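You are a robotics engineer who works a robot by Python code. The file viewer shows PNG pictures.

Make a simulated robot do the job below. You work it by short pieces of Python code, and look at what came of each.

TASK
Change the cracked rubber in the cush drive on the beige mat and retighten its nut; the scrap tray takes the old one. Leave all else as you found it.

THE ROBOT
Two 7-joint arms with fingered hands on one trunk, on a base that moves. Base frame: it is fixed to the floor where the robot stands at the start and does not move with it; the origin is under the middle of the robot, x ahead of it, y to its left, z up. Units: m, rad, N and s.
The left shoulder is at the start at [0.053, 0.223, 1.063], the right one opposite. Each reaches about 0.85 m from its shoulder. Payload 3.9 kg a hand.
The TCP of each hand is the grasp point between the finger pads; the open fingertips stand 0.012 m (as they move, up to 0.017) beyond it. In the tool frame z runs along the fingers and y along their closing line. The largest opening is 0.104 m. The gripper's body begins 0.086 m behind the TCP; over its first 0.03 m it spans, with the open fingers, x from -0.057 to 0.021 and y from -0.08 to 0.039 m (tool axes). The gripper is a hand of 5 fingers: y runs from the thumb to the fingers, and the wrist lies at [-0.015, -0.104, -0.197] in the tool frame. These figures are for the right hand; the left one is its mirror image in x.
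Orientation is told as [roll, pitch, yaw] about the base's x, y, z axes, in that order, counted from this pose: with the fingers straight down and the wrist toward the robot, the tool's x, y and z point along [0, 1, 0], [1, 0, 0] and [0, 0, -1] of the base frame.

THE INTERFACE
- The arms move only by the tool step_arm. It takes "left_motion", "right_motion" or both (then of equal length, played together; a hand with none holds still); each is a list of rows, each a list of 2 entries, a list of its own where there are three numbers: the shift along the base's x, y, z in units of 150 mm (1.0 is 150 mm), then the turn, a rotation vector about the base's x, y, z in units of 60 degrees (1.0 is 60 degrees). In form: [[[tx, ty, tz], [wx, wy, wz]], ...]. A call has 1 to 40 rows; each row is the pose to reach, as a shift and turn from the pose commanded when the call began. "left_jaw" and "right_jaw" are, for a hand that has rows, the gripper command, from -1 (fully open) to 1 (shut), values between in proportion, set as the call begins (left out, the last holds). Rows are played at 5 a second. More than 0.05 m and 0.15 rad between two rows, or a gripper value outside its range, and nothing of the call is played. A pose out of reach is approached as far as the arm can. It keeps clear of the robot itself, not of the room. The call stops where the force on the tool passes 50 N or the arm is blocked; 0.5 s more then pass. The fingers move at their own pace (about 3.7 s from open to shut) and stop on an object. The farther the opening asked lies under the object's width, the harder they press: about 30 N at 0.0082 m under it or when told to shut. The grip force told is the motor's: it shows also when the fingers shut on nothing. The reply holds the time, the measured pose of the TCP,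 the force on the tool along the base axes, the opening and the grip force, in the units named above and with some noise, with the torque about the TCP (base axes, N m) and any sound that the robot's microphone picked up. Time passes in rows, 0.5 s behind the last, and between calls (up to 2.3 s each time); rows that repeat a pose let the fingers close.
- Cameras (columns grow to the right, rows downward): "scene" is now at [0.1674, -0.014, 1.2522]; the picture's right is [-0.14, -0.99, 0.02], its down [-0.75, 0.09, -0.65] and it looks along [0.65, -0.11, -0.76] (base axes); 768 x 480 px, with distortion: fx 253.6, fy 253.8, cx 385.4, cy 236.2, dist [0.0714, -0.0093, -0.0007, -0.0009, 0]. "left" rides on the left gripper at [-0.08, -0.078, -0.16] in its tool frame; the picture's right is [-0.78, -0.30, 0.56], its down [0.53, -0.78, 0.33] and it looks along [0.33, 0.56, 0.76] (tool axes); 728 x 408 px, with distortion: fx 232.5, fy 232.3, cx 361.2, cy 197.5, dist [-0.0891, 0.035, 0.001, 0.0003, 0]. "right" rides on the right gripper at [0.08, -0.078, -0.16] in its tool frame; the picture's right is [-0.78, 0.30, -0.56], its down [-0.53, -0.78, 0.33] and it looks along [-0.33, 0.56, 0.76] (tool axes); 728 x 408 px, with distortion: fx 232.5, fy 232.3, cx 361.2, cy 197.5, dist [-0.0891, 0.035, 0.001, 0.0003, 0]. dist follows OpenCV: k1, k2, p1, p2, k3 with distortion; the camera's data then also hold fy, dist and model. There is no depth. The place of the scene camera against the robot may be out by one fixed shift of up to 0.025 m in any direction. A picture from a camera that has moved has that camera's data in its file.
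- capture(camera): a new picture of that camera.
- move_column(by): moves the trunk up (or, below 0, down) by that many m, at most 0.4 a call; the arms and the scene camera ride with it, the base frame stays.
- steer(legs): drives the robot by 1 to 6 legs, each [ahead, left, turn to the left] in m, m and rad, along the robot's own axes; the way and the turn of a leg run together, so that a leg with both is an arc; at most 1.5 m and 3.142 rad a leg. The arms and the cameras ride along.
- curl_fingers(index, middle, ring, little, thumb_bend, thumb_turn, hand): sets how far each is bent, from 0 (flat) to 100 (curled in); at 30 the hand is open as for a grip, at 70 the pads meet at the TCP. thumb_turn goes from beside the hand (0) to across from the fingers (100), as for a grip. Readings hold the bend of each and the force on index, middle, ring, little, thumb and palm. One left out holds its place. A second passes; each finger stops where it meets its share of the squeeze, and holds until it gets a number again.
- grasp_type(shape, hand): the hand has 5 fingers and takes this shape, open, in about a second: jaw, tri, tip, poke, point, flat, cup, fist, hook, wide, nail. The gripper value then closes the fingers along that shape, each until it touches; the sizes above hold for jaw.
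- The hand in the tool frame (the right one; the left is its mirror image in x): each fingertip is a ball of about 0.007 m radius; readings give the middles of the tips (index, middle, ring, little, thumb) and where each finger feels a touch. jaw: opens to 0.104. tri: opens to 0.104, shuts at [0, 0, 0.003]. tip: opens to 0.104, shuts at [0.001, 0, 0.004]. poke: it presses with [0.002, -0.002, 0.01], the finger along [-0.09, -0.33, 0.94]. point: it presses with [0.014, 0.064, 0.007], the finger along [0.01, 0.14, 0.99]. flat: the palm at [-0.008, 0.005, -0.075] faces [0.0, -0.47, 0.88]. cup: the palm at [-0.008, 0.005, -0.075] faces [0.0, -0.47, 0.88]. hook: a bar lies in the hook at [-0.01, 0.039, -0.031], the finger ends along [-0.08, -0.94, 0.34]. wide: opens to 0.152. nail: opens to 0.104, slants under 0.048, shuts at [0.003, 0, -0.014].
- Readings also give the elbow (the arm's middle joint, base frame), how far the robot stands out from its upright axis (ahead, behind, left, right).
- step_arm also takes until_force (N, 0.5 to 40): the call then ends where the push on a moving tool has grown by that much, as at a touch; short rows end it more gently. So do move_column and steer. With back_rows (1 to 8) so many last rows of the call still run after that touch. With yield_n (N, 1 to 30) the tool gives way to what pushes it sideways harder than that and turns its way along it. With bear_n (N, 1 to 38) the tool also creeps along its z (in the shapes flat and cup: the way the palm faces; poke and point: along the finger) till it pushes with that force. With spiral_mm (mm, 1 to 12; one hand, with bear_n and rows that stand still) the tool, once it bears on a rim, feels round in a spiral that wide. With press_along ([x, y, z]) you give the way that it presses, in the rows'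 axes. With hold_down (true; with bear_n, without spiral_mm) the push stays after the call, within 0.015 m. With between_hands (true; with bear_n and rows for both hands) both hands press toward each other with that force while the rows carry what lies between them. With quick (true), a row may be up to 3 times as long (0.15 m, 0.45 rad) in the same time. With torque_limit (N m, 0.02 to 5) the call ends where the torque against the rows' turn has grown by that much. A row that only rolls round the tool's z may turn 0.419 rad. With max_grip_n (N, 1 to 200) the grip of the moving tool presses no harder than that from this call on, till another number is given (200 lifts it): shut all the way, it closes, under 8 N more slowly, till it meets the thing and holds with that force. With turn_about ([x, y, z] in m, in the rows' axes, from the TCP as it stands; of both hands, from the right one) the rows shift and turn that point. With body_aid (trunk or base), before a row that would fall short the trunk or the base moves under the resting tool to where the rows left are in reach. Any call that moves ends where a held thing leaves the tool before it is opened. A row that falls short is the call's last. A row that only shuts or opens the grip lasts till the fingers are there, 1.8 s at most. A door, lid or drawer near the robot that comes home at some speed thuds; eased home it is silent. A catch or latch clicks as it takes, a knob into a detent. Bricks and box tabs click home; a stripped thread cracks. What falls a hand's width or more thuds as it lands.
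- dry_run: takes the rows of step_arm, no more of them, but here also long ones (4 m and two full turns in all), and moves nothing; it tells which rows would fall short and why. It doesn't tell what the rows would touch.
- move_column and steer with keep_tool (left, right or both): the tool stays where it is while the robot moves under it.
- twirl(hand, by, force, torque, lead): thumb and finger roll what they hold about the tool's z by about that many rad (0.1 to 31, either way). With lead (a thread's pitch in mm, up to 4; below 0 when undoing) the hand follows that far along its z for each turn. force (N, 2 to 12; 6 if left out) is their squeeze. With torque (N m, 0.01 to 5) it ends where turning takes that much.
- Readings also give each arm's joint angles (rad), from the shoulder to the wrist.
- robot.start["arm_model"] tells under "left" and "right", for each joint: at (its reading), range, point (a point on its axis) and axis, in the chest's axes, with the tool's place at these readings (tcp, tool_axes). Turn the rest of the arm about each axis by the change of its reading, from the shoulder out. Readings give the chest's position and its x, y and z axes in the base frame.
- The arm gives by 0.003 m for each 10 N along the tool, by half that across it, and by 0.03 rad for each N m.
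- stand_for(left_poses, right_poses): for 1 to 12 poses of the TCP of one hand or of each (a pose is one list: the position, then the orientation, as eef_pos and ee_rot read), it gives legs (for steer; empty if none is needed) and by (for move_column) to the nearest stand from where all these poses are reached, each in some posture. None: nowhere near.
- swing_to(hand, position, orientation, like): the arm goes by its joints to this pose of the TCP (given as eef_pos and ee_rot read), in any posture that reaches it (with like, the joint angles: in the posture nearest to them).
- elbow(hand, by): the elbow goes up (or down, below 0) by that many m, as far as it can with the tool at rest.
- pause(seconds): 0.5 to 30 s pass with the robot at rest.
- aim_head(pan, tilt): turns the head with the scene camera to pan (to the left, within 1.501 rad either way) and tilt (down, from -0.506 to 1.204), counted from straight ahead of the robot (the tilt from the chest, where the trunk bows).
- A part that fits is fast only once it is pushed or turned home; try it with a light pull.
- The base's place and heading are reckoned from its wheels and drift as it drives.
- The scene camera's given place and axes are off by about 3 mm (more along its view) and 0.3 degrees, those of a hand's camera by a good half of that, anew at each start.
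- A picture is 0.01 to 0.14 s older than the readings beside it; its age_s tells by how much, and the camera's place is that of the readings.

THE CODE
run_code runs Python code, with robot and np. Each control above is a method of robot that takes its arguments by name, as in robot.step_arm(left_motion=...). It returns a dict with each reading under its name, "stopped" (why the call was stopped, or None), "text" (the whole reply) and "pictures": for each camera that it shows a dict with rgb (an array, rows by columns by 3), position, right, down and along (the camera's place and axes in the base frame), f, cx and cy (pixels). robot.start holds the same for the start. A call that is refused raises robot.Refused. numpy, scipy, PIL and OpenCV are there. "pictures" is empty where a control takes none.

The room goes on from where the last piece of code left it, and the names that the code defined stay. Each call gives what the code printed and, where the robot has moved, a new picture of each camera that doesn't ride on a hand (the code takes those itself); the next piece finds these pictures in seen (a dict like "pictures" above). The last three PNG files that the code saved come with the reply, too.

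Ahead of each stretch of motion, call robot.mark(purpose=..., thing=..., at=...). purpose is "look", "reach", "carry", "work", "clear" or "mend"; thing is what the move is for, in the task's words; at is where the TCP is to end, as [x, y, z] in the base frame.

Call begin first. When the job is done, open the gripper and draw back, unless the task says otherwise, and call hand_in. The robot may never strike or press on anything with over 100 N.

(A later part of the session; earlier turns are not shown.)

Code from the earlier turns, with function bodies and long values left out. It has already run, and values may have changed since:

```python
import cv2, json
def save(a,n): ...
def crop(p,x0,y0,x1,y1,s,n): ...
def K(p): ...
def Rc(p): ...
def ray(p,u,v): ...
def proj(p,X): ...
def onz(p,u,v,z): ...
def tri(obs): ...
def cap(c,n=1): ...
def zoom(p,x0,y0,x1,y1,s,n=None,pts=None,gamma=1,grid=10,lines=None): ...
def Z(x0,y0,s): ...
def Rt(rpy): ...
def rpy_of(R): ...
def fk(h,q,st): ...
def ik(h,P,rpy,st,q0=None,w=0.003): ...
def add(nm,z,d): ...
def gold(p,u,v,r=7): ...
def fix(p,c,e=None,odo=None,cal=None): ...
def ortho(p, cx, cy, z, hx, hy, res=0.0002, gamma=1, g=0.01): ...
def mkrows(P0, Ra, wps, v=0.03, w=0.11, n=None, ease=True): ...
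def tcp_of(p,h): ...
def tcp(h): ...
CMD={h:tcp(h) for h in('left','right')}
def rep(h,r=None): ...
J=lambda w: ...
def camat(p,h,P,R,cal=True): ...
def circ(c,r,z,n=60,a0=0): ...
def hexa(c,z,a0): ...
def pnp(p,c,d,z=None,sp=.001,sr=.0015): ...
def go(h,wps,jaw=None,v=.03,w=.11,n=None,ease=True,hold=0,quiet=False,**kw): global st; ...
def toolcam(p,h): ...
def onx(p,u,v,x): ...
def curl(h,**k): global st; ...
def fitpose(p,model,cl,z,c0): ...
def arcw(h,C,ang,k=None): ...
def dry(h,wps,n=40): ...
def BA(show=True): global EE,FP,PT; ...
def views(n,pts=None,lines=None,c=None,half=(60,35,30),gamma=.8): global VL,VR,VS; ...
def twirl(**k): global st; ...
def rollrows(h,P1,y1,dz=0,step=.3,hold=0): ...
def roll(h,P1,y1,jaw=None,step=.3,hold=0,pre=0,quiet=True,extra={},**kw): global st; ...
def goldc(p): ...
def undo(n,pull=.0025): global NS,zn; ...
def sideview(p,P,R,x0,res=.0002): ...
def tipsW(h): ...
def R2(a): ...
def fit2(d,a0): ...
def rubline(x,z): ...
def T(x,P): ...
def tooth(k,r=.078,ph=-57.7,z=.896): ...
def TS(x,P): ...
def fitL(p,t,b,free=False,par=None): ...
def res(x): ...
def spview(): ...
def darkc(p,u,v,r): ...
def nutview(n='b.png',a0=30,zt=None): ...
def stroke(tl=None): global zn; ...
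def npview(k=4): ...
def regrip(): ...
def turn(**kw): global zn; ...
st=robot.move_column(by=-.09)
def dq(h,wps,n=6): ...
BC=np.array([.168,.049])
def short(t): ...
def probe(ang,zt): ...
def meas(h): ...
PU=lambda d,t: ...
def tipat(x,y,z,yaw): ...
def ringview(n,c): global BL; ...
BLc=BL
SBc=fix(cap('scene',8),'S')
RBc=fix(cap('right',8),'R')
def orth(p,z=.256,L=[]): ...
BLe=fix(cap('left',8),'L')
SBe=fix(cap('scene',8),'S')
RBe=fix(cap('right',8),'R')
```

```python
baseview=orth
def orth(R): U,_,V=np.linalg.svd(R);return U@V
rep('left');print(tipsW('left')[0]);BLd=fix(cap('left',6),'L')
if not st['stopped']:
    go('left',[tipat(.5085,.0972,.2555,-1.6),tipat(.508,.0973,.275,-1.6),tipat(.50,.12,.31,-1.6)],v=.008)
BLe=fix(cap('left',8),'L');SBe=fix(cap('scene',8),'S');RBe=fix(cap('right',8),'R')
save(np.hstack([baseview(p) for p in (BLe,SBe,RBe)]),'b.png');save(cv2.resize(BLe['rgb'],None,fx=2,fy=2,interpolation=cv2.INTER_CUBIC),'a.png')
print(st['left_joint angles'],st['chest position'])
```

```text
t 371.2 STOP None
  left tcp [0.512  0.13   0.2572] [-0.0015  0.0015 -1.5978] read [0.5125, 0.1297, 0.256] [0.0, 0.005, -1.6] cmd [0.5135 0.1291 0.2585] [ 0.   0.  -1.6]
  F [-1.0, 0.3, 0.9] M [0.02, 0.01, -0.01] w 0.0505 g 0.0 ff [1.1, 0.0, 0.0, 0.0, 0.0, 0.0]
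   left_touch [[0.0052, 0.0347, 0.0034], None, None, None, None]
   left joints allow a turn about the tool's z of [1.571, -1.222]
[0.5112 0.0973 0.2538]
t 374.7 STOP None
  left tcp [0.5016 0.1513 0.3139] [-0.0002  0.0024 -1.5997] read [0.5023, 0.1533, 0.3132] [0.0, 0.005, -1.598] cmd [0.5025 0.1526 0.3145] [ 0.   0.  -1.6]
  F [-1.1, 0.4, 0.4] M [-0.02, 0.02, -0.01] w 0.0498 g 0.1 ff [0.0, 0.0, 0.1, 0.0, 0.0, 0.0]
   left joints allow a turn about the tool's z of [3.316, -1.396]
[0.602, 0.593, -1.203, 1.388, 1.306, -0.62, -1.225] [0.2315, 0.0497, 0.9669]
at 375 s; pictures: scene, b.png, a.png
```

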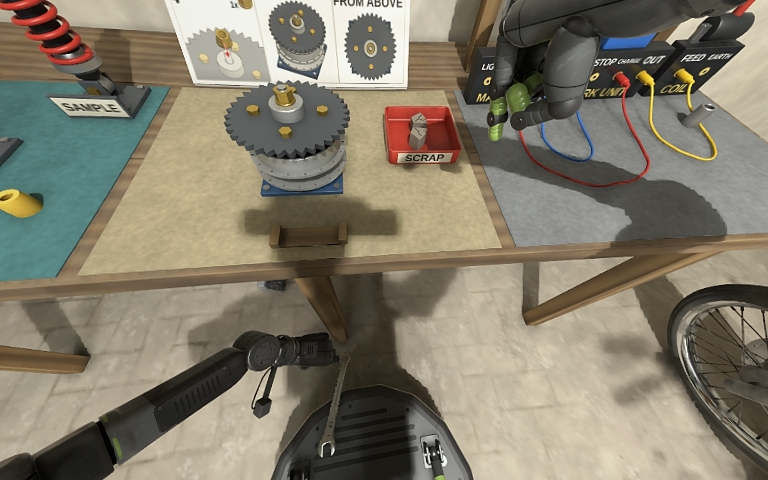

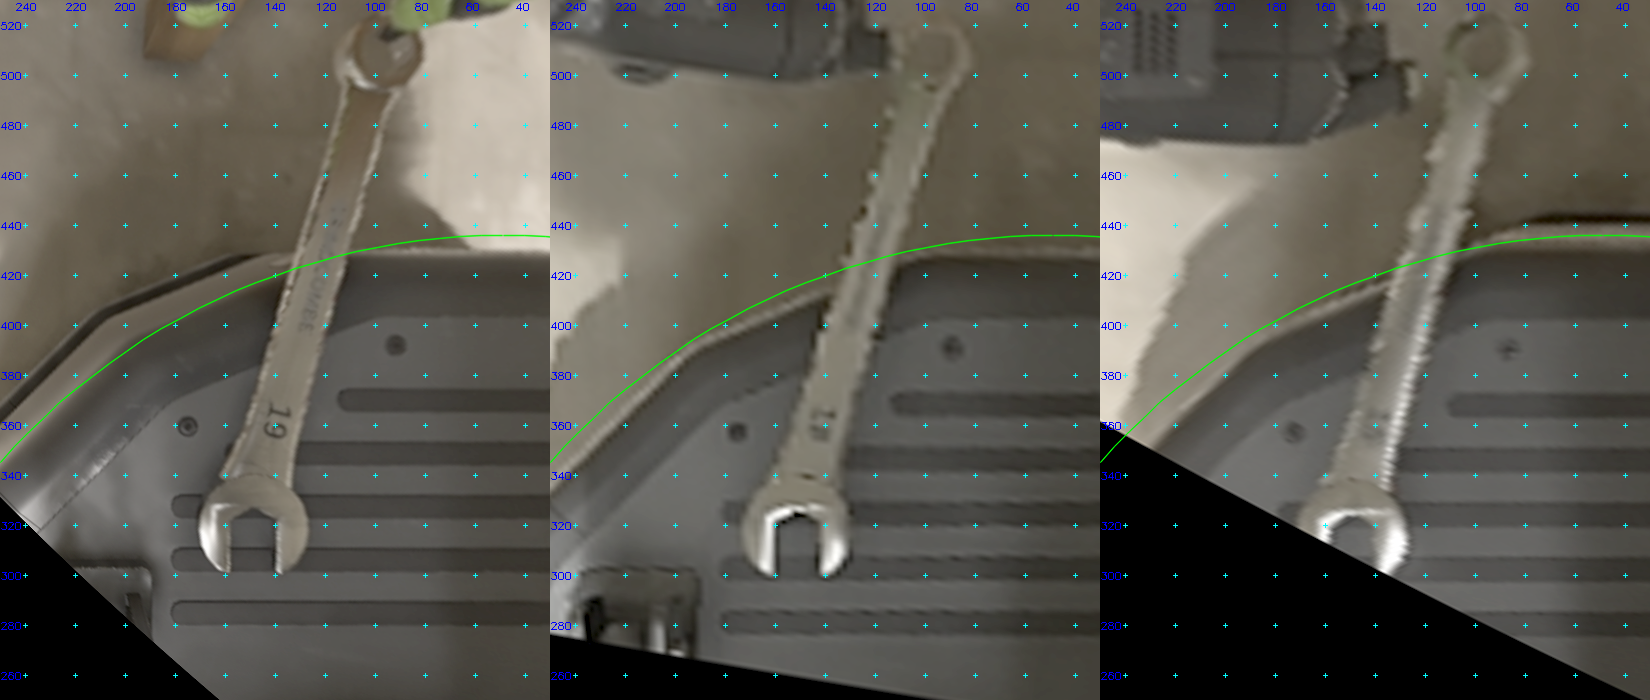

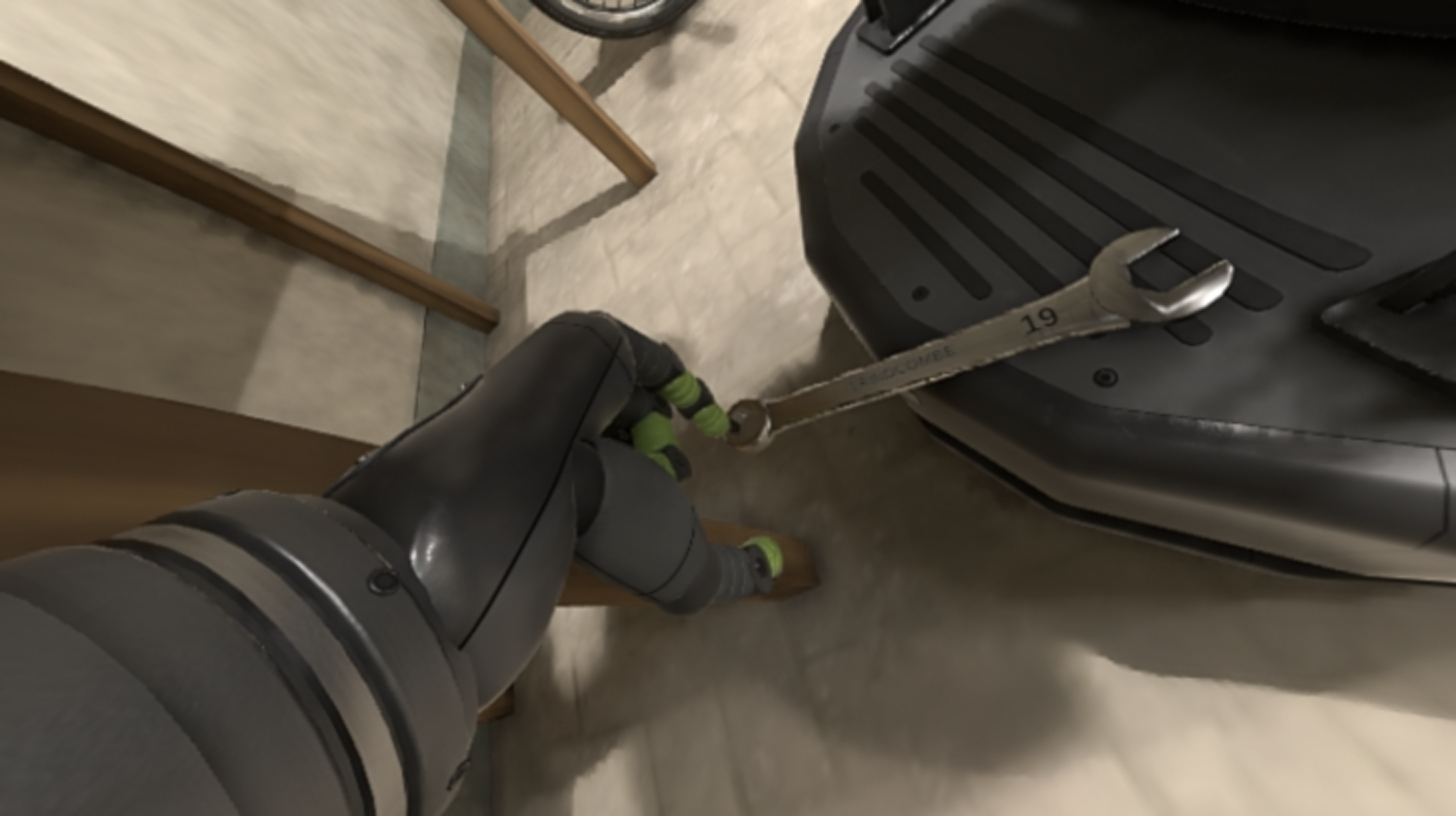

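```python
q0=np.array(st['left_joint angles'])
PRE=np.array([.48,.19,.33]);q1,e,m=ik('left',PRE,PU(255,8),st,np.array([.43,.48,-.96,.96,-1.34,.85,-2.18]));print(q1,e,m)
for t in np.linspace(0,1,11):
    P,R,pts=fk('left',q0+(q1-q0)*t,st);cam=P+R@[-.08,-.078,-.16];print(round(t,1),'tcp',np.round(P,3),'cam',np.round(cam,3),'wrist',np.round(pts[6],3),'elbow',np.round(pts[3],3))
GR=np.array([.475,.1087,.2515])
print(ik('left',GR,PU(255,5),st,q1))
print(robot.stand_for(left_poses=[[*map(float,GR),*map(float,PU(255,5))]])['text'])
print(st['right_elbow'])
```

```text
[ 0.4935  0.6301 -1.0052  1.0863 -1.3423  0.9026 -2.0964] 1.2318696234355206e-05 0.9056177990371861
0.0 tcp [0.502 0.151 0.315] cam [0.424 0.23  0.475] wrist [0.519 0.221 0.468] elbow [0.357 0.44  0.688]
0.1 tcp [0.559 0.181 0.302] cam [0.441 0.257 0.438] wrist [0.531 0.236 0.46 ] elbow [0.354 0.441 0.688]
0.2 tcp [0.61  0.203 0.308] cam [0.467 0.286 0.411] wrist [0.542 0.249 0.457] elbow [0.352 0.442 0.688]
0.3 tcp [0.651 0.213 0.327] cam [0.499 0.314 0.396] wrist [0.55  0.26  0.455] elbow [0.349 0.443 0.688]
0.4 tcp [0.675 0.209 0.352] cam [0.533 0.337 0.392] wrist [0.554 0.268 0.455] elbow [0.346 0.444 0.688]
0.5 tcp [0.68  0.196 0.374] cam [0.565 0.352 0.398] wrist [0.553 0.275 0.454] elbow [0.343 0.445 0.687]
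0.6 tcp [0.666 0.177 0.388] cam [0.592 0.356 0.41 ] wrist [0.549 0.282 0.452] elbow [0.341 0.447 0.688]
0.7 tcp [0.635 0.16  0.39 ] cam [0.609 0.351 0.422] wrist [0.541 0.289 0.447] elbow [0.338 0.448 0.688]
0.8 tcp [0.59  0.153 0.378] cam [0.616 0.339 0.432] wrist [0.529 0.299 0.44 ] elbow [0.335 0.449 0.688]
0.9 tcp [0.536 0.162 0.356] cam [0.611 0.325 0.435] wrist [0.516 0.313 0.431] elbow [0.332 0.45  0.688]
1.0 tcp [0.48 0.19 0.33] cam [0.595 0.312 0.43 ] wrist [0.502 0.331 0.422] elbow [0.33  0.451 0.688]
(array([ 0.6347,  0.129 , -0.9598,  0.2411, -1.2096,  0.9732, -2.5694]), np.float64(0.000813629105413586), np.float64(0.2062116756266622))
legs: [[0.0, 0.15, 0.0], [0.0, 0.0, -1.047]]
by: 0.0
[0.4865, -0.4156, 0.9565]
at 375 s; pictures: scene
```

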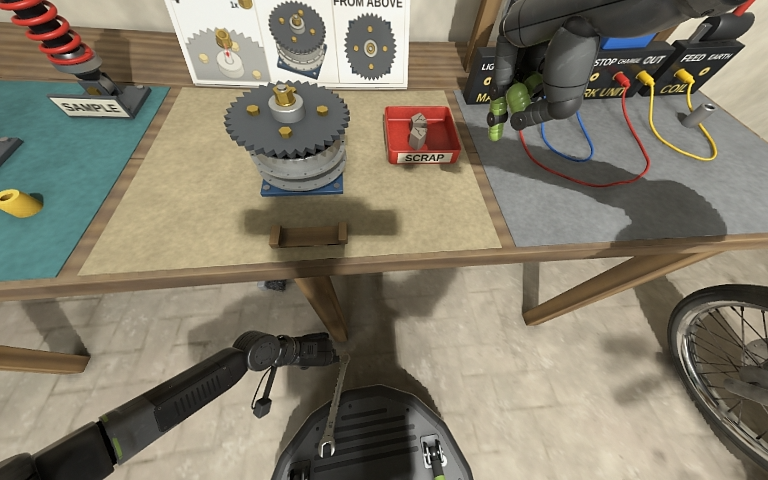

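```python
for G_,t_ in [(GR,5),(GR,12),(GR+[.01,-.003,0],5),(GR+[0,0,.06],5)]:
    print(G_,t_,dq('left',[([.48,.25,.36],PU(255,t_)),(G_+[.013,.048,0],PU(255,t_)),(G_,PU(255,t_))],n=30).split('\n')[0]);print()
SA=np.array([.44,.30,.35]);qa,e,m=ik('left',SA,[0,0,-1.6],st,q0)
PRE=np.array([.47,.29,.35]);q1,e,m=ik('left',PRE,PU(258,15),st,np.array([.43,.48,-.96,.96,-1.34,.85,-2.18]));print(qa,q1,e,m)
for t in np.linspace(0,1,11):
    P,R,pts=fk('left',qa+(q1-qa)*t,st);cam=P+R@[-.08,-.078,-.16];print(round(t,1),'tcp',np.round(P,3),'cam',np.round(cam,3),'wrist',np.round(pts[6],3),'elbow',np.round(pts[3],3))
```

```text
[0.475  0.1087 0.2515] 5 left hand would fall short: row 29 (row 29: the arm is stretched; short by 0.016 m and 0.0 rad; another posture of the arm reaches the last pose; with body_aid the robot looks for a place from which the rows are in reach)

[0.475  0.1087 0.2515] 12 every row is in reach

[0.485  0.1057 0.2515] 5 left hand would fall short: row 29, 30 (row 29: the arm is stretched; short by 0.03 m and 0.0 rad; the last pose is in reach with the trunk moved by -0.05 m; with body_aid the robot looks for a place from which the rows are in reach)

[0.475  0.1087 0.3115] 5 every row is in reach

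[ 0.1306  0.8589 -0.6396  1.5936  1.4675 -0.8078 -1.6202] [ 0.3951  0.8592 -0.9216  1.2394 -1.3465  0.8717 -2.0676] 1.0892586438031184e-05 0.9344137687871354
0.0 tcp [0.44 0.3  0.35] cam [0.362 0.38  0.51 ] wrist [0.457 0.371 0.503] elbow [0.245 0.512 0.734]
0.1 tcp [0.489 0.347 0.328] cam [0.377 0.405 0.477] wrist [0.469 0.384 0.492] elbow [0.251 0.512 0.733]
0.2 tcp [0.541 0.382 0.328] cam [0.402 0.435 0.454] wrist [0.482 0.395 0.486] elbow [0.256 0.512 0.732]
0.3 tcp [0.59  0.398 0.345] cam [0.434 0.463 0.442] wrist [0.494 0.402 0.485] elbow [0.262 0.511 0.732]
0.4 tcp [0.628 0.392 0.37 ] cam [0.471 0.483 0.441] wrist [0.504 0.405 0.485] elbow [0.267 0.511 0.731]
0.5 tcp [0.649 0.368 0.394] cam [0.509 0.493 0.448] wrist [0.51  0.405 0.485] elbow [0.273 0.511 0.731]
0.6 tcp [0.647 0.333 0.41 ] cam [0.543 0.49  0.46 ] wrist [0.512 0.403 0.484] elbow [0.278 0.511 0.731]
0.7 tcp [0.624 0.297 0.412] cam [0.568 0.475 0.472] wrist [0.508 0.401 0.48 ] elbow [0.284 0.51  0.731]
0.8 tcp [0.582 0.273 0.4  ] cam [0.583 0.451 0.478] wrist [0.501 0.402 0.474] elbow [0.289 0.51  0.731]
0.9 tcp [0.528 0.268 0.377] cam [0.585 0.426 0.476] wrist [0.492 0.408 0.466] elbow [0.295 0.51  0.731]
1.0 tcp [0.47 0.29 0.35] cam [0.576 0.405 0.467] wrist [0.482 0.42  0.459] elbow [0.3   0.51  0.732]
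at 375 s; pictures: scene
```

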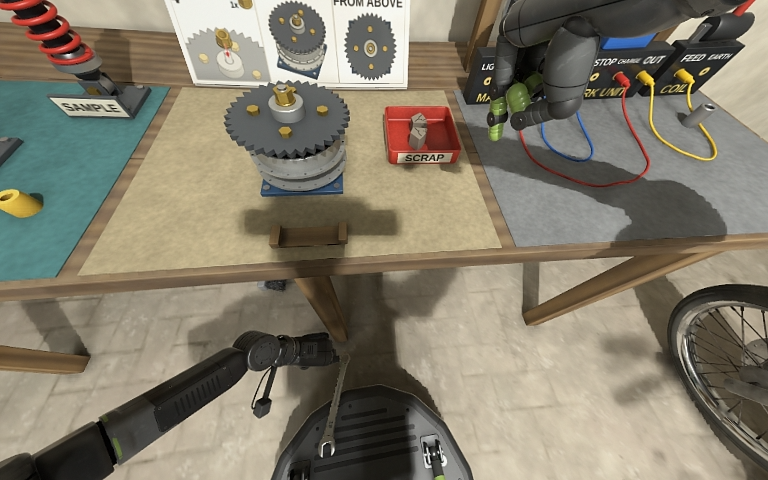

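```python
robot.mark(purpose='mend',thing='spanner',at=[float(v) for v in GR])
go('left',[(SA,[0,0,-1.6])],v=.035)
print(st['left_joint angles'])
st=robot.swing_to(hand='left',position=[float(v) for v in PRE],orientation=[float(v) for v in PU(258,15)],like=[float(v) for v in q1])
CMD['left']=(PRE.copy(),Rt(PU(258,15))) if not st['stopped'] else meas('left');rep('left');print(st['left_joint angles'],st['left_elbow'])
if not st['stopped']:
    st=robot.move_column(by=-.055,keep_tool='right');CMD['left']=meas('left');CMD['right']=meas('right');rep('left');rep('right')
    print(st['chest position'],st['right_elbow'],st['left_elbow'],st['left_joint angles'],st['trunk travel left (down, up)'])
BLf=fix(cap('left',8),'L');save(cv2.resize(BLf['rgb'],None,fx=2,fy=2,interpolation=cv2.INTER_CUBIC),'a.png')
```

```text
t 376.3 STOP None
  left tcp [0.4392 0.2998 0.3498] [ 0.0025  0.0009 -1.6002] read [0.4401, 0.3005, 0.3479] [0.002, 0.003, -1.6] cmd [0.44 0.3  0.35] [ 0.   0.  -1.6]
  F [-0.7, -0.5, 0.1] M [0.01, 0.0, -0.03] w 0.0498 g 0.1 ff [0.0, 0.1, 0.0, 0.0, 0.0, 0.0]
   left joints allow a turn about the tool's z of [3.491, -0.349]
[0.417, 1.004, -1.108, 1.6, 1.672, -0.562, -1.606]
t 380.7 STOP None
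  left tcp [0.4698 0.2912 0.3484] [-0.0038  1.3071  1.3574] read [0.4693, 0.2899, 0.3493] [0.005, 1.308, 1.362] cmd [0.47 0.29 0.35] [0.     1.309  1.3614]
  F [0.3, -0.2, 0.8] M [0.0, 0.02, 0.04] w 0.0498 g 0.2 ff [0.0, 0.0, 0.0, 0.1, 0.1, 0.0]
[0.394, 0.86, -0.92, 1.246, -1.354, 0.871, -2.058] [0.3003, 0.515, 0.7307]
t 382.3 STOP None
  left tcp [0.4711 0.2909 0.2966] [0.0114 1.3084 1.3713] read [0.4706, 0.2909, 0.2962] [0.012, 1.307, 1.372] cmd [0.4708 0.2909 0.2964] [0.0117 1.3077 1.3716]
  F [1.5, 0.0, -0.6] M [0.01, 0.03, 0.02] w 0.0498 g 0.0 ff [0.0, 0.0, 0.1, 0.0, 0.0, 0.1]
t 382.3 STOP None
  right tcp [ 0.6181 -0.1309  0.9417] [ 0.0022 -0.0017  0.3039] read [0.6181, -0.1306, 0.9405] [0.001, -0.003, 0.304] cmd [ 0.6181 -0.1307  0.9411] [ 0.0016 -0.0023  0.304 ]
  F [0.9, -0.1, -1.0] M [0.0, -0.04, -0.02] w 0.0002 g 0.1 ff [0.0, 0.0, 0.0, 0.0, 0.0, 0.0]
[0.2632, 0.0508, 0.8991] [0.5324, -0.3962, 0.9349] [0.299, 0.5283, 0.6745] [0.384, 0.934, -0.838, 1.407, -1.408, 0.84, -1.997] [-0.04, 0.351]
at 382 s; pictures: scene, a.png
```

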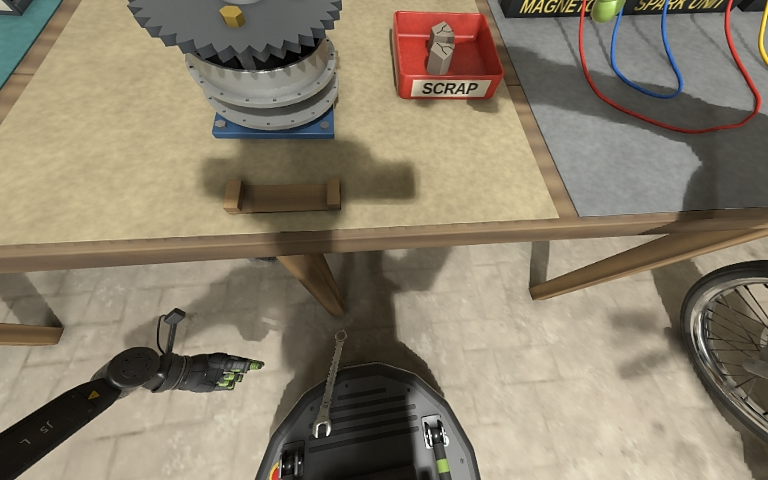

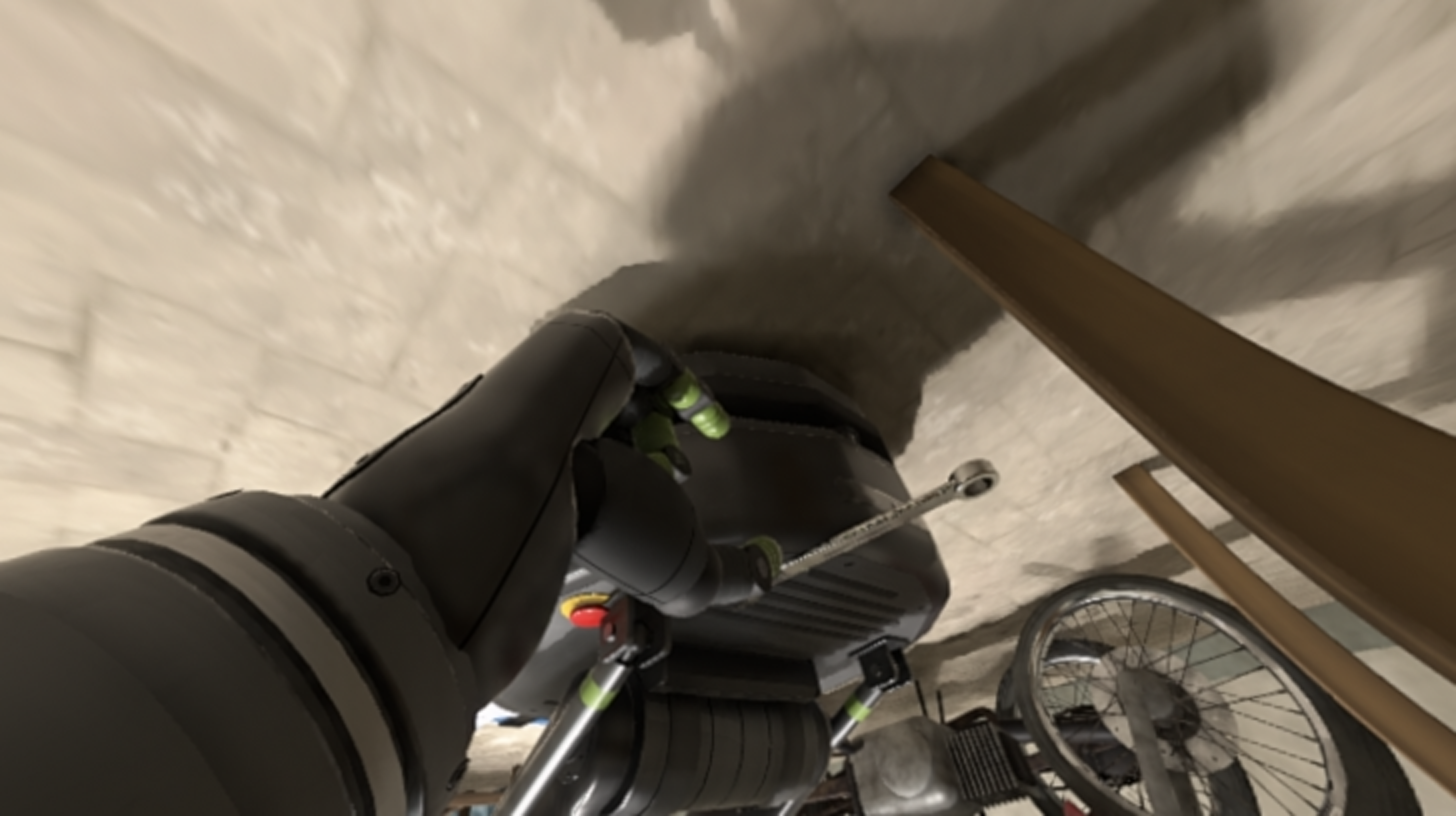

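```python
st=robot.grasp_type(shape='jaw',hand='left')
bdir=np.array([np.cos(np.radians(75)),np.sin(np.radians(75)),0]);adir=np.array([np.cos(np.radians(165)),np.sin(np.radians(165)),0])
wp=[(GR+.1*bdir+[0,0,.012],PU(255,8)),(GR+.035*bdir,PU(255,4))]
print(dq('left',wp+[(GR,PU(255,4))],n=16))
go('left',wp,jaw=J(.036),n=14,until_force=8,max_grip_n=25)
print(st['left_fingertips'],st['left_bend'],st['left_joint angles'],st['chest position'])
RC=np.array([.509,.0965,.2513])
def spline_(RC,a,n=np.array([0,0,1.])):
    b=np.cross(n,a);t=np.linspace(0,2*np.pi,40)[:,None]
    return [np.array([RC+s*a+w*.00925*b+h*.0025*n for s in(.016,.16)]) for w in(-1,1) for h in(-1,1)]+[RC+.0155*(np.cos(t)*a+np.sin(t)*b)+h*.0055*n for h in(-1,1)]
BLg=fix(cap('left',8),'L');SBg=fix(cap('scene',8),'S')
u,v=proj(BLg,GR)[0].astype(int)
save(np.hstack([zoom(BLg,u-55,v-55,u+55,v+55,7,gamma=.55,lines=spline_(RC,adir+[0,0,.012])),zoom(BLg,u-55,v-55,u+55,v+55,7,gamma=.55)]),'a.png')
u,v=proj(SBg,GR)[0].astype(int);save(zoom(SBg,u-60,v-40,u+40,v+50,9,gamma=.6,lines=spline_(RC,adir+[0,0,.012]),pts=tipsW('left')),'b.png')
```

```text
every row is in reach
left fingertips at the last pose, as now bent (base frame): [[0.48, 0.107, 0.192], [0.464, 0.111, 0.193], [0.448, 0.118, 0.194], [0.437, 0.138, 0.2], [0.472, 0.102, 0.309]]
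t 390.3 STOP None
  left tcp [0.4829 0.1427 0.2503] [-0.0754  1.4987  1.234 ] read [0.4833, 0.1407, 0.251] [-0.054, 1.498, 1.255] cmd [0.4841 0.1425 0.2515] [-0.     1.501  1.309]
  F [0.3, 0.0, 0.0] M [0.01, -0.02, 0.05] w 0.0368 g 0.0 ff [0.1, 0.0, 0.1, 0.0, 0.1, 0.0]
   left joints allow a turn about the tool's z of [0.524, -0.873]
[[-0.0055, 0.0253, 0.0046], [0.0114, 0.0259, 0.0022], [0.0269, 0.0243, -0.0001], [0.0423, 0.028, -0.012], [-0.0001, -0.0259, 0.0021]] [56.0, 56.0, 56.0, 56.0, 56.0, 100.0] [0.525, 0.532, -0.916, 1.089, -1.417, 0.904, -2.103] [0.2629, 0.0508, 0.899]
at 390 s; pictures: scene, a.png, b.png
```

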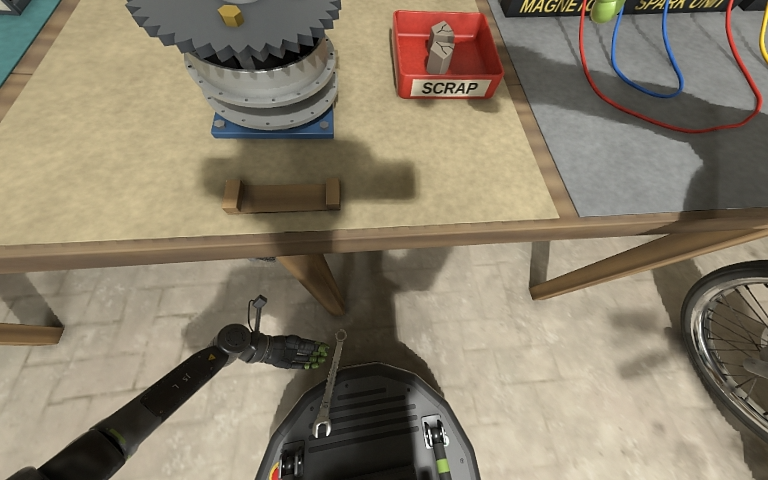

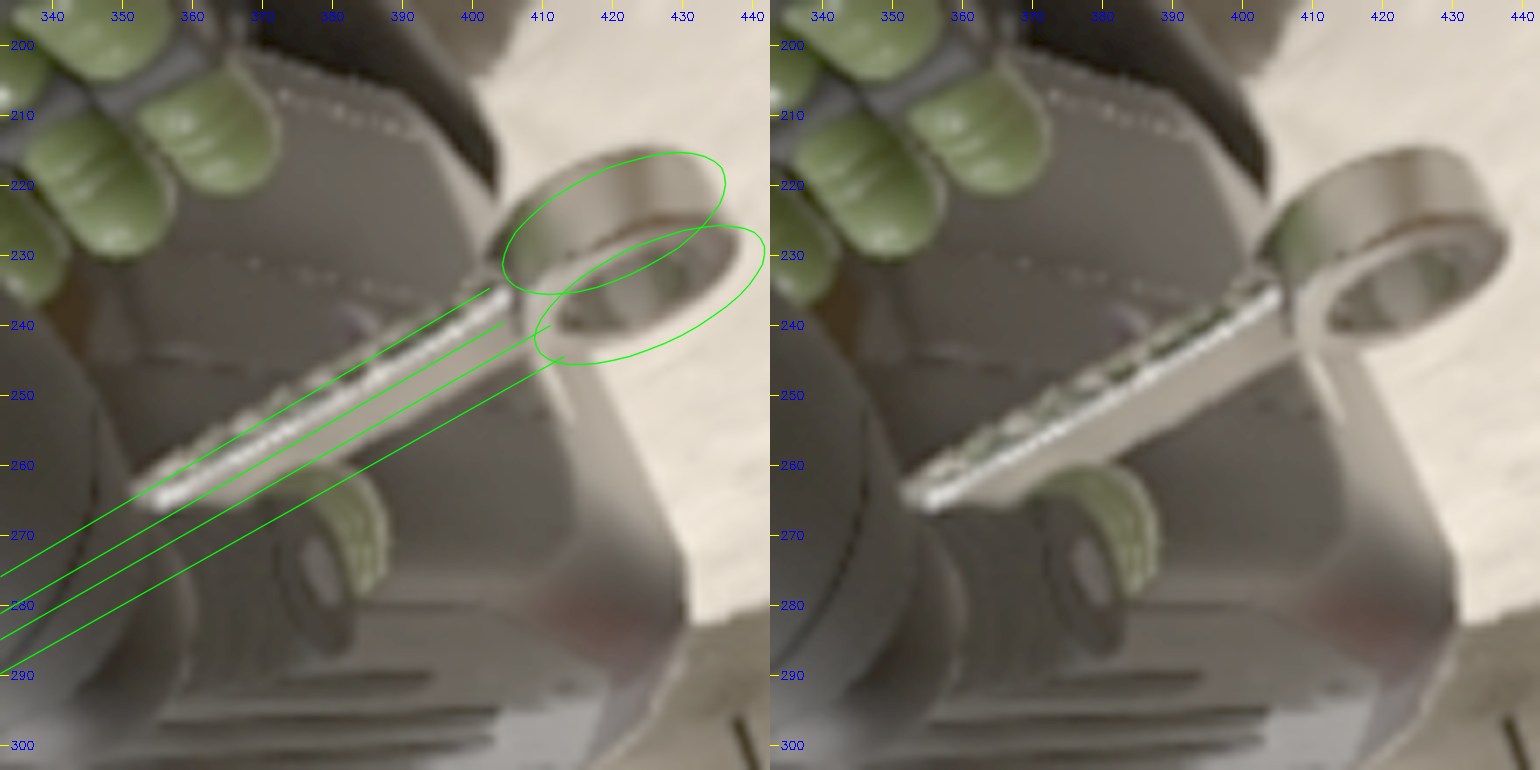

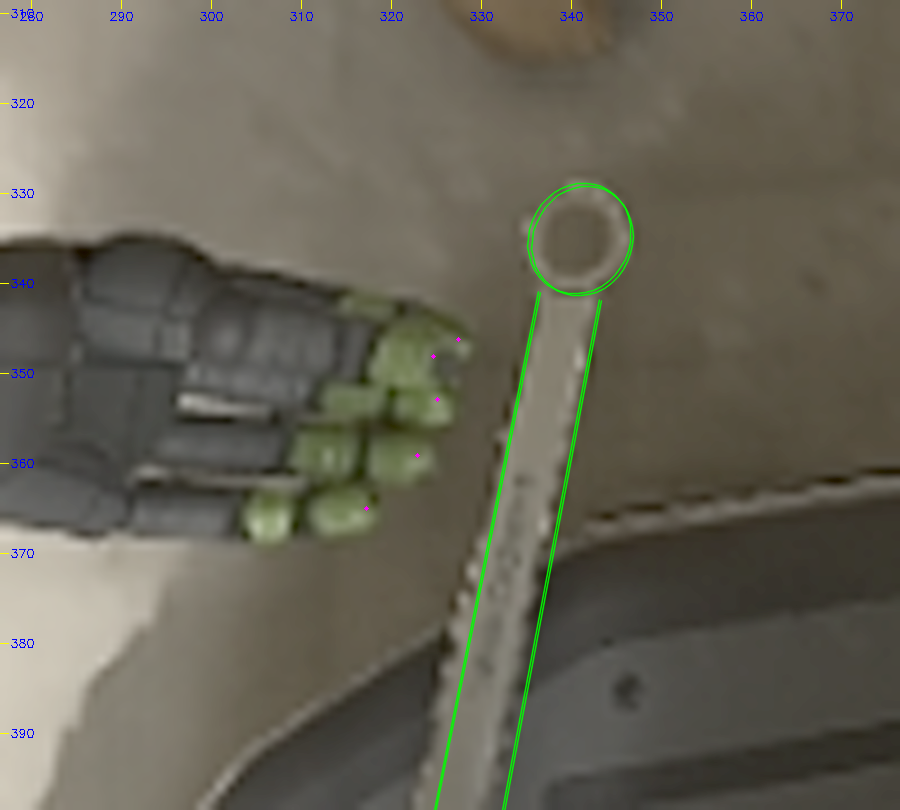

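```python
GR=np.array([.4742,.1082,.253]);RGS=PU(259,4)
t=dq('left',[(GR,RGS)],n=5);print(t)
if t.startswith('every'):
    go('left',[(GR,RGS)],jaw=J(.022),v=.005,until_force=4,max_grip_n=40)
    print(st['left_fingertips'],st['left_bend'])
RC=np.array([.5078,.0968,.2502])
def gview(lines=None):
    global BLg,SBg
    BLg=fix(cap('left',8),'L');SBg=fix(cap('scene',8),'S')
    save(np.hstack([zoom(BLg,315,180,435,290,7,gamma=.55,lines=lines),zoom(BLg,315,180,435,290,7,gamma=.55)]),'a.png')
    u,v=proj(SBg,CMD['left'][0])[0].astype(int);v=min(v,380);save(zoom(SBg,u-60,v-40,u+50,v+100,6,gamma=.6,lines=lines,pts=tipsW('left')),'b.png')
gview(spline_(RC,adir+[0,0,.015]))
```

```text
every row is in reach
left fingertips at the last pose, as now bent (base frame): [[0.479, 0.104, 0.226], [0.462, 0.108, 0.225], [0.447, 0.114, 0.227], [0.435, 0.129, 0.224], [0.472, 0.103, 0.277]]
t 392.5 STOP None
  left tcp [0.4733 0.1097 0.2502] [-0.003   1.4972  1.3719] read [0.4734, 0.107, 0.2507] [0.022, 1.499, 1.398] cmd [0.4742 0.1082 0.253 ] [-0.      1.501   1.3788]
  F [-0.9, 0.5, 0.1] M [0.01, 0.04, -0.02] w 0.0221 g 0.1 ff [0.1, 0.0, 0.0, 0.1, 0.0, 0.1]
   left joints allow a turn about the tool's z of [0.524, 0.0]
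[[-0.0062, 0.0174, 0.0041], [0.0103, 0.0187, 0.0041], [0.0274, 0.0188, -0.0001], [0.0428, 0.0213, -0.0126], [0.0007, -0.0189, 0.0026]] [62.0, 61.0, 61.0, 61.0, 62.0, 100.0]
at 392 s; pictures: scene, a.png, b.png
```

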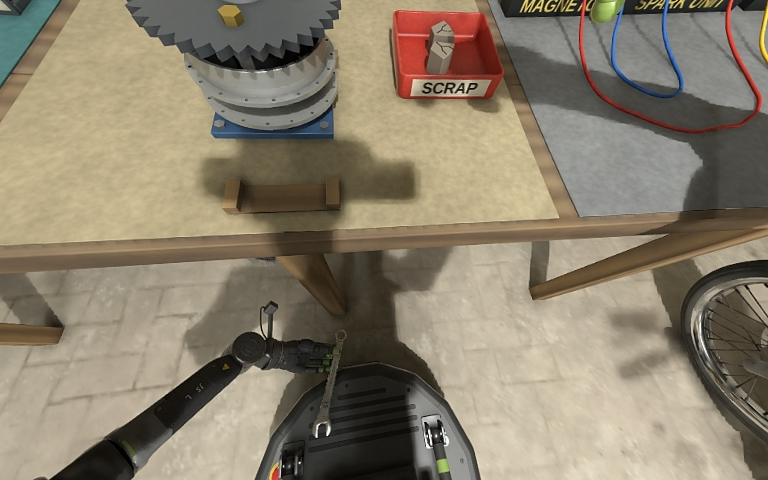

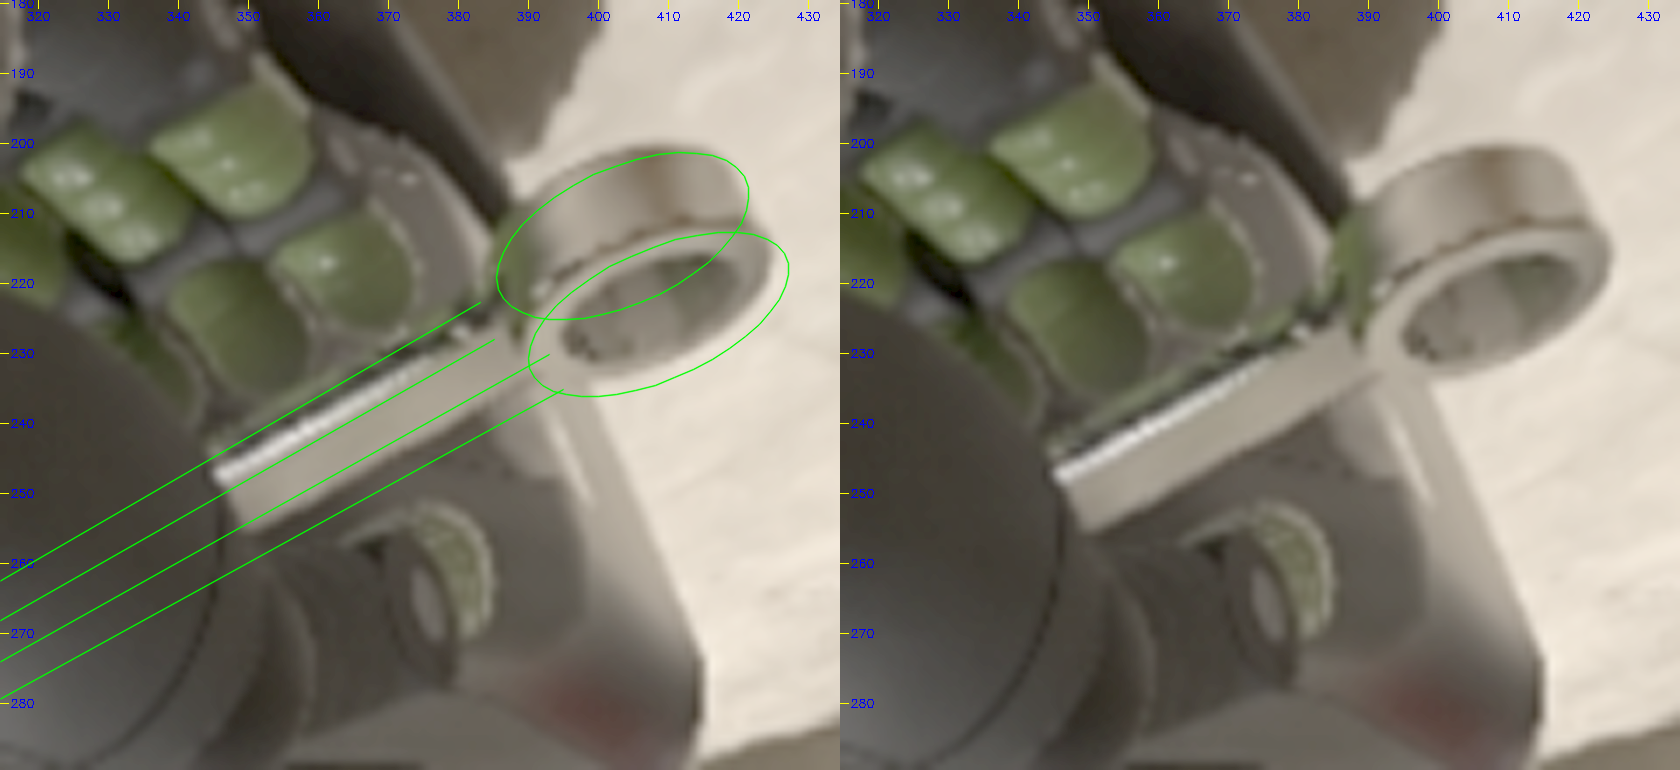

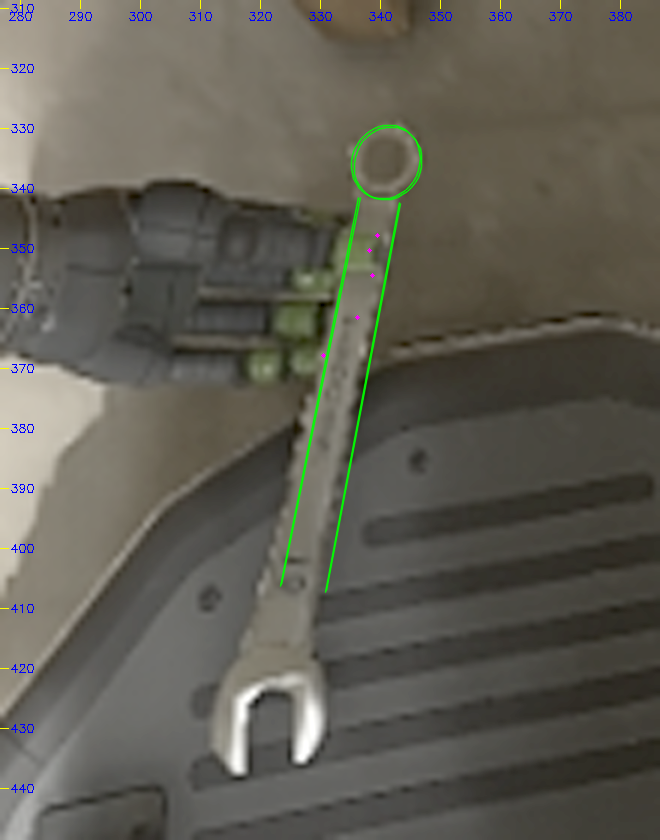

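```python
curl('left',index=69,middle=69.3,ring=69.8,thumb_bend=69.8)
gview()
```

```text
t 393.8 STOP None
  left tcp [0.4736 0.1097 0.2502] [-0.0096  1.497   1.3657] read [0.4737, 0.107, 0.2506] [0.016, 1.498, 1.393] cmd [0.4742 0.1082 0.253 ] [-0.      1.501   1.3788]
  F [0.2, 0.2, 0.1] M [-0.01, 0.0, 0.0] w 0.0041 g 2.5 ff [0.9, 1.9, 0.4, 0.0, 2.1, 0.0]
   left_mean force [0.22, 0.25, -0.12]
   left_touch [[-0.0052, 0.0032, 0.0038], [0.0105, 0.0035, 0.0031], [0.0266, 0.0032, 0.0001], None, [-0.0003, -0.0034, 0.0024]]
   right_mean force [0.01, 0.09, 0.09]
  tips [[-0.0047, 0.0093, 0.0041], [0.0111, 0.0083, 0.0043], [0.0269, 0.0092, 0.0007], [0.0428, 0.0213, -0.0126], [0.0003, -0.0103, 0.0031]] [69.0, 69.0, 69.0, 61.0, 69.0, 100.0]
at 394 s; pictures: scene, a.png, b.png
```

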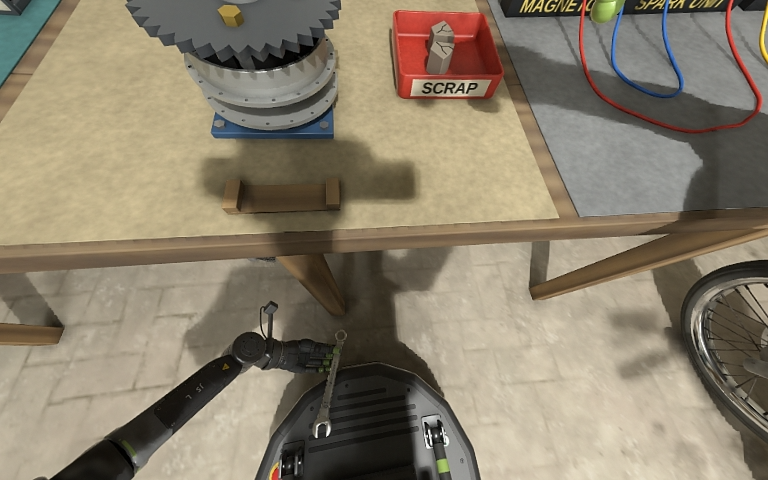

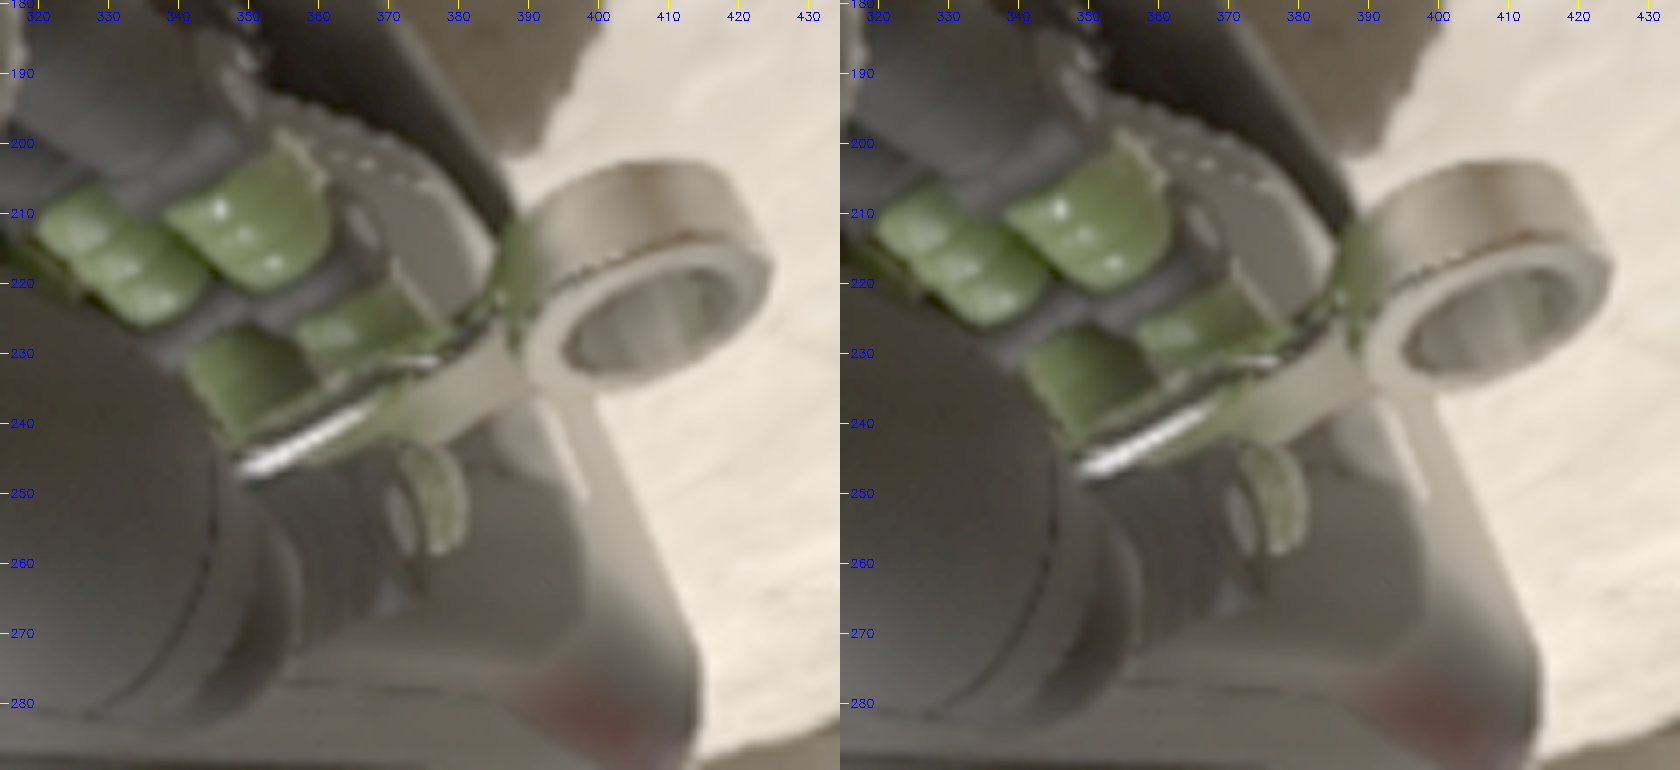

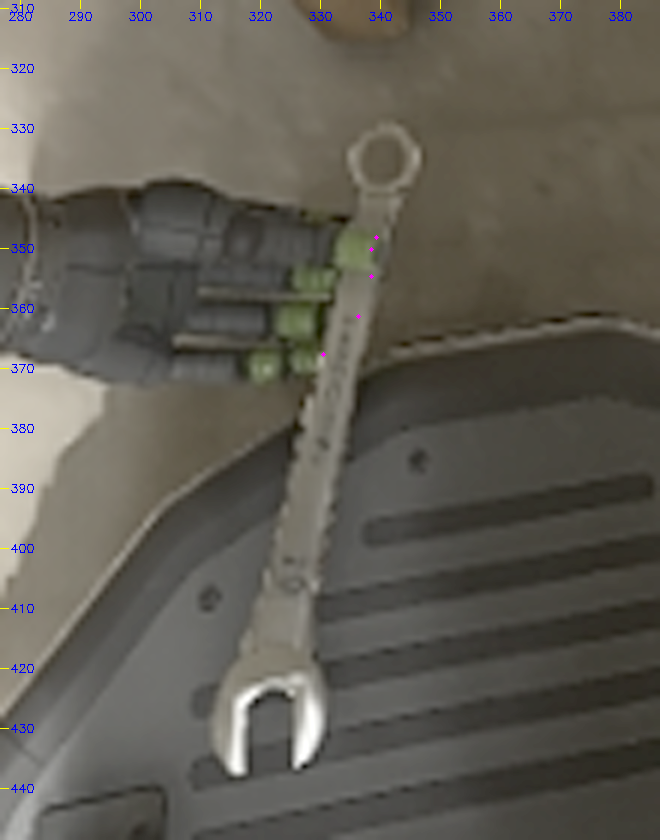

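```python
curl('left',index=70,middle=70.8,ring=72,thumb_bend=72.5)
gview()
```

```text
t 395.1 STOP None
  left tcp [0.4741 0.1083 0.2505] [-0.0593  1.4974  1.3175] read [0.4737, 0.1068, 0.2508] [-0.014, 1.5, 1.361] cmd [0.4742 0.1082 0.253 ] [-0.      1.501   1.3788]
  F [1.6, -0.8, -0.8] M [0.0, -0.04, -0.01] w 0.0037 g 4.8 ff [2.5, 0.6, 1.4, 0.0, 4.4, 0.0]
   left_mean force [0.35, 0.42, -0.05]
   left_touch [[-0.0058, 0.0043, 0.004], [0.0109, 0.0045, 0.0052], [0.0264, 0.0043, -0.0013], None, [0.0005, -0.0017, 0.0035]]
   right_mean force [0.18, -0.08, -0.2]
  tips [[-0.0055, 0.0084, 0.0054], [0.0109, 0.0103, 0.0055], [0.0265, 0.0083, 0.0002], [0.0428, 0.0213, -0.0126], [-0.0003, -0.0078, 0.0031]] [67.0, 67.0, 69.0, 61.0, 70.0, 100.0]
at 395 s; pictures: scene, a.png, b.png
```

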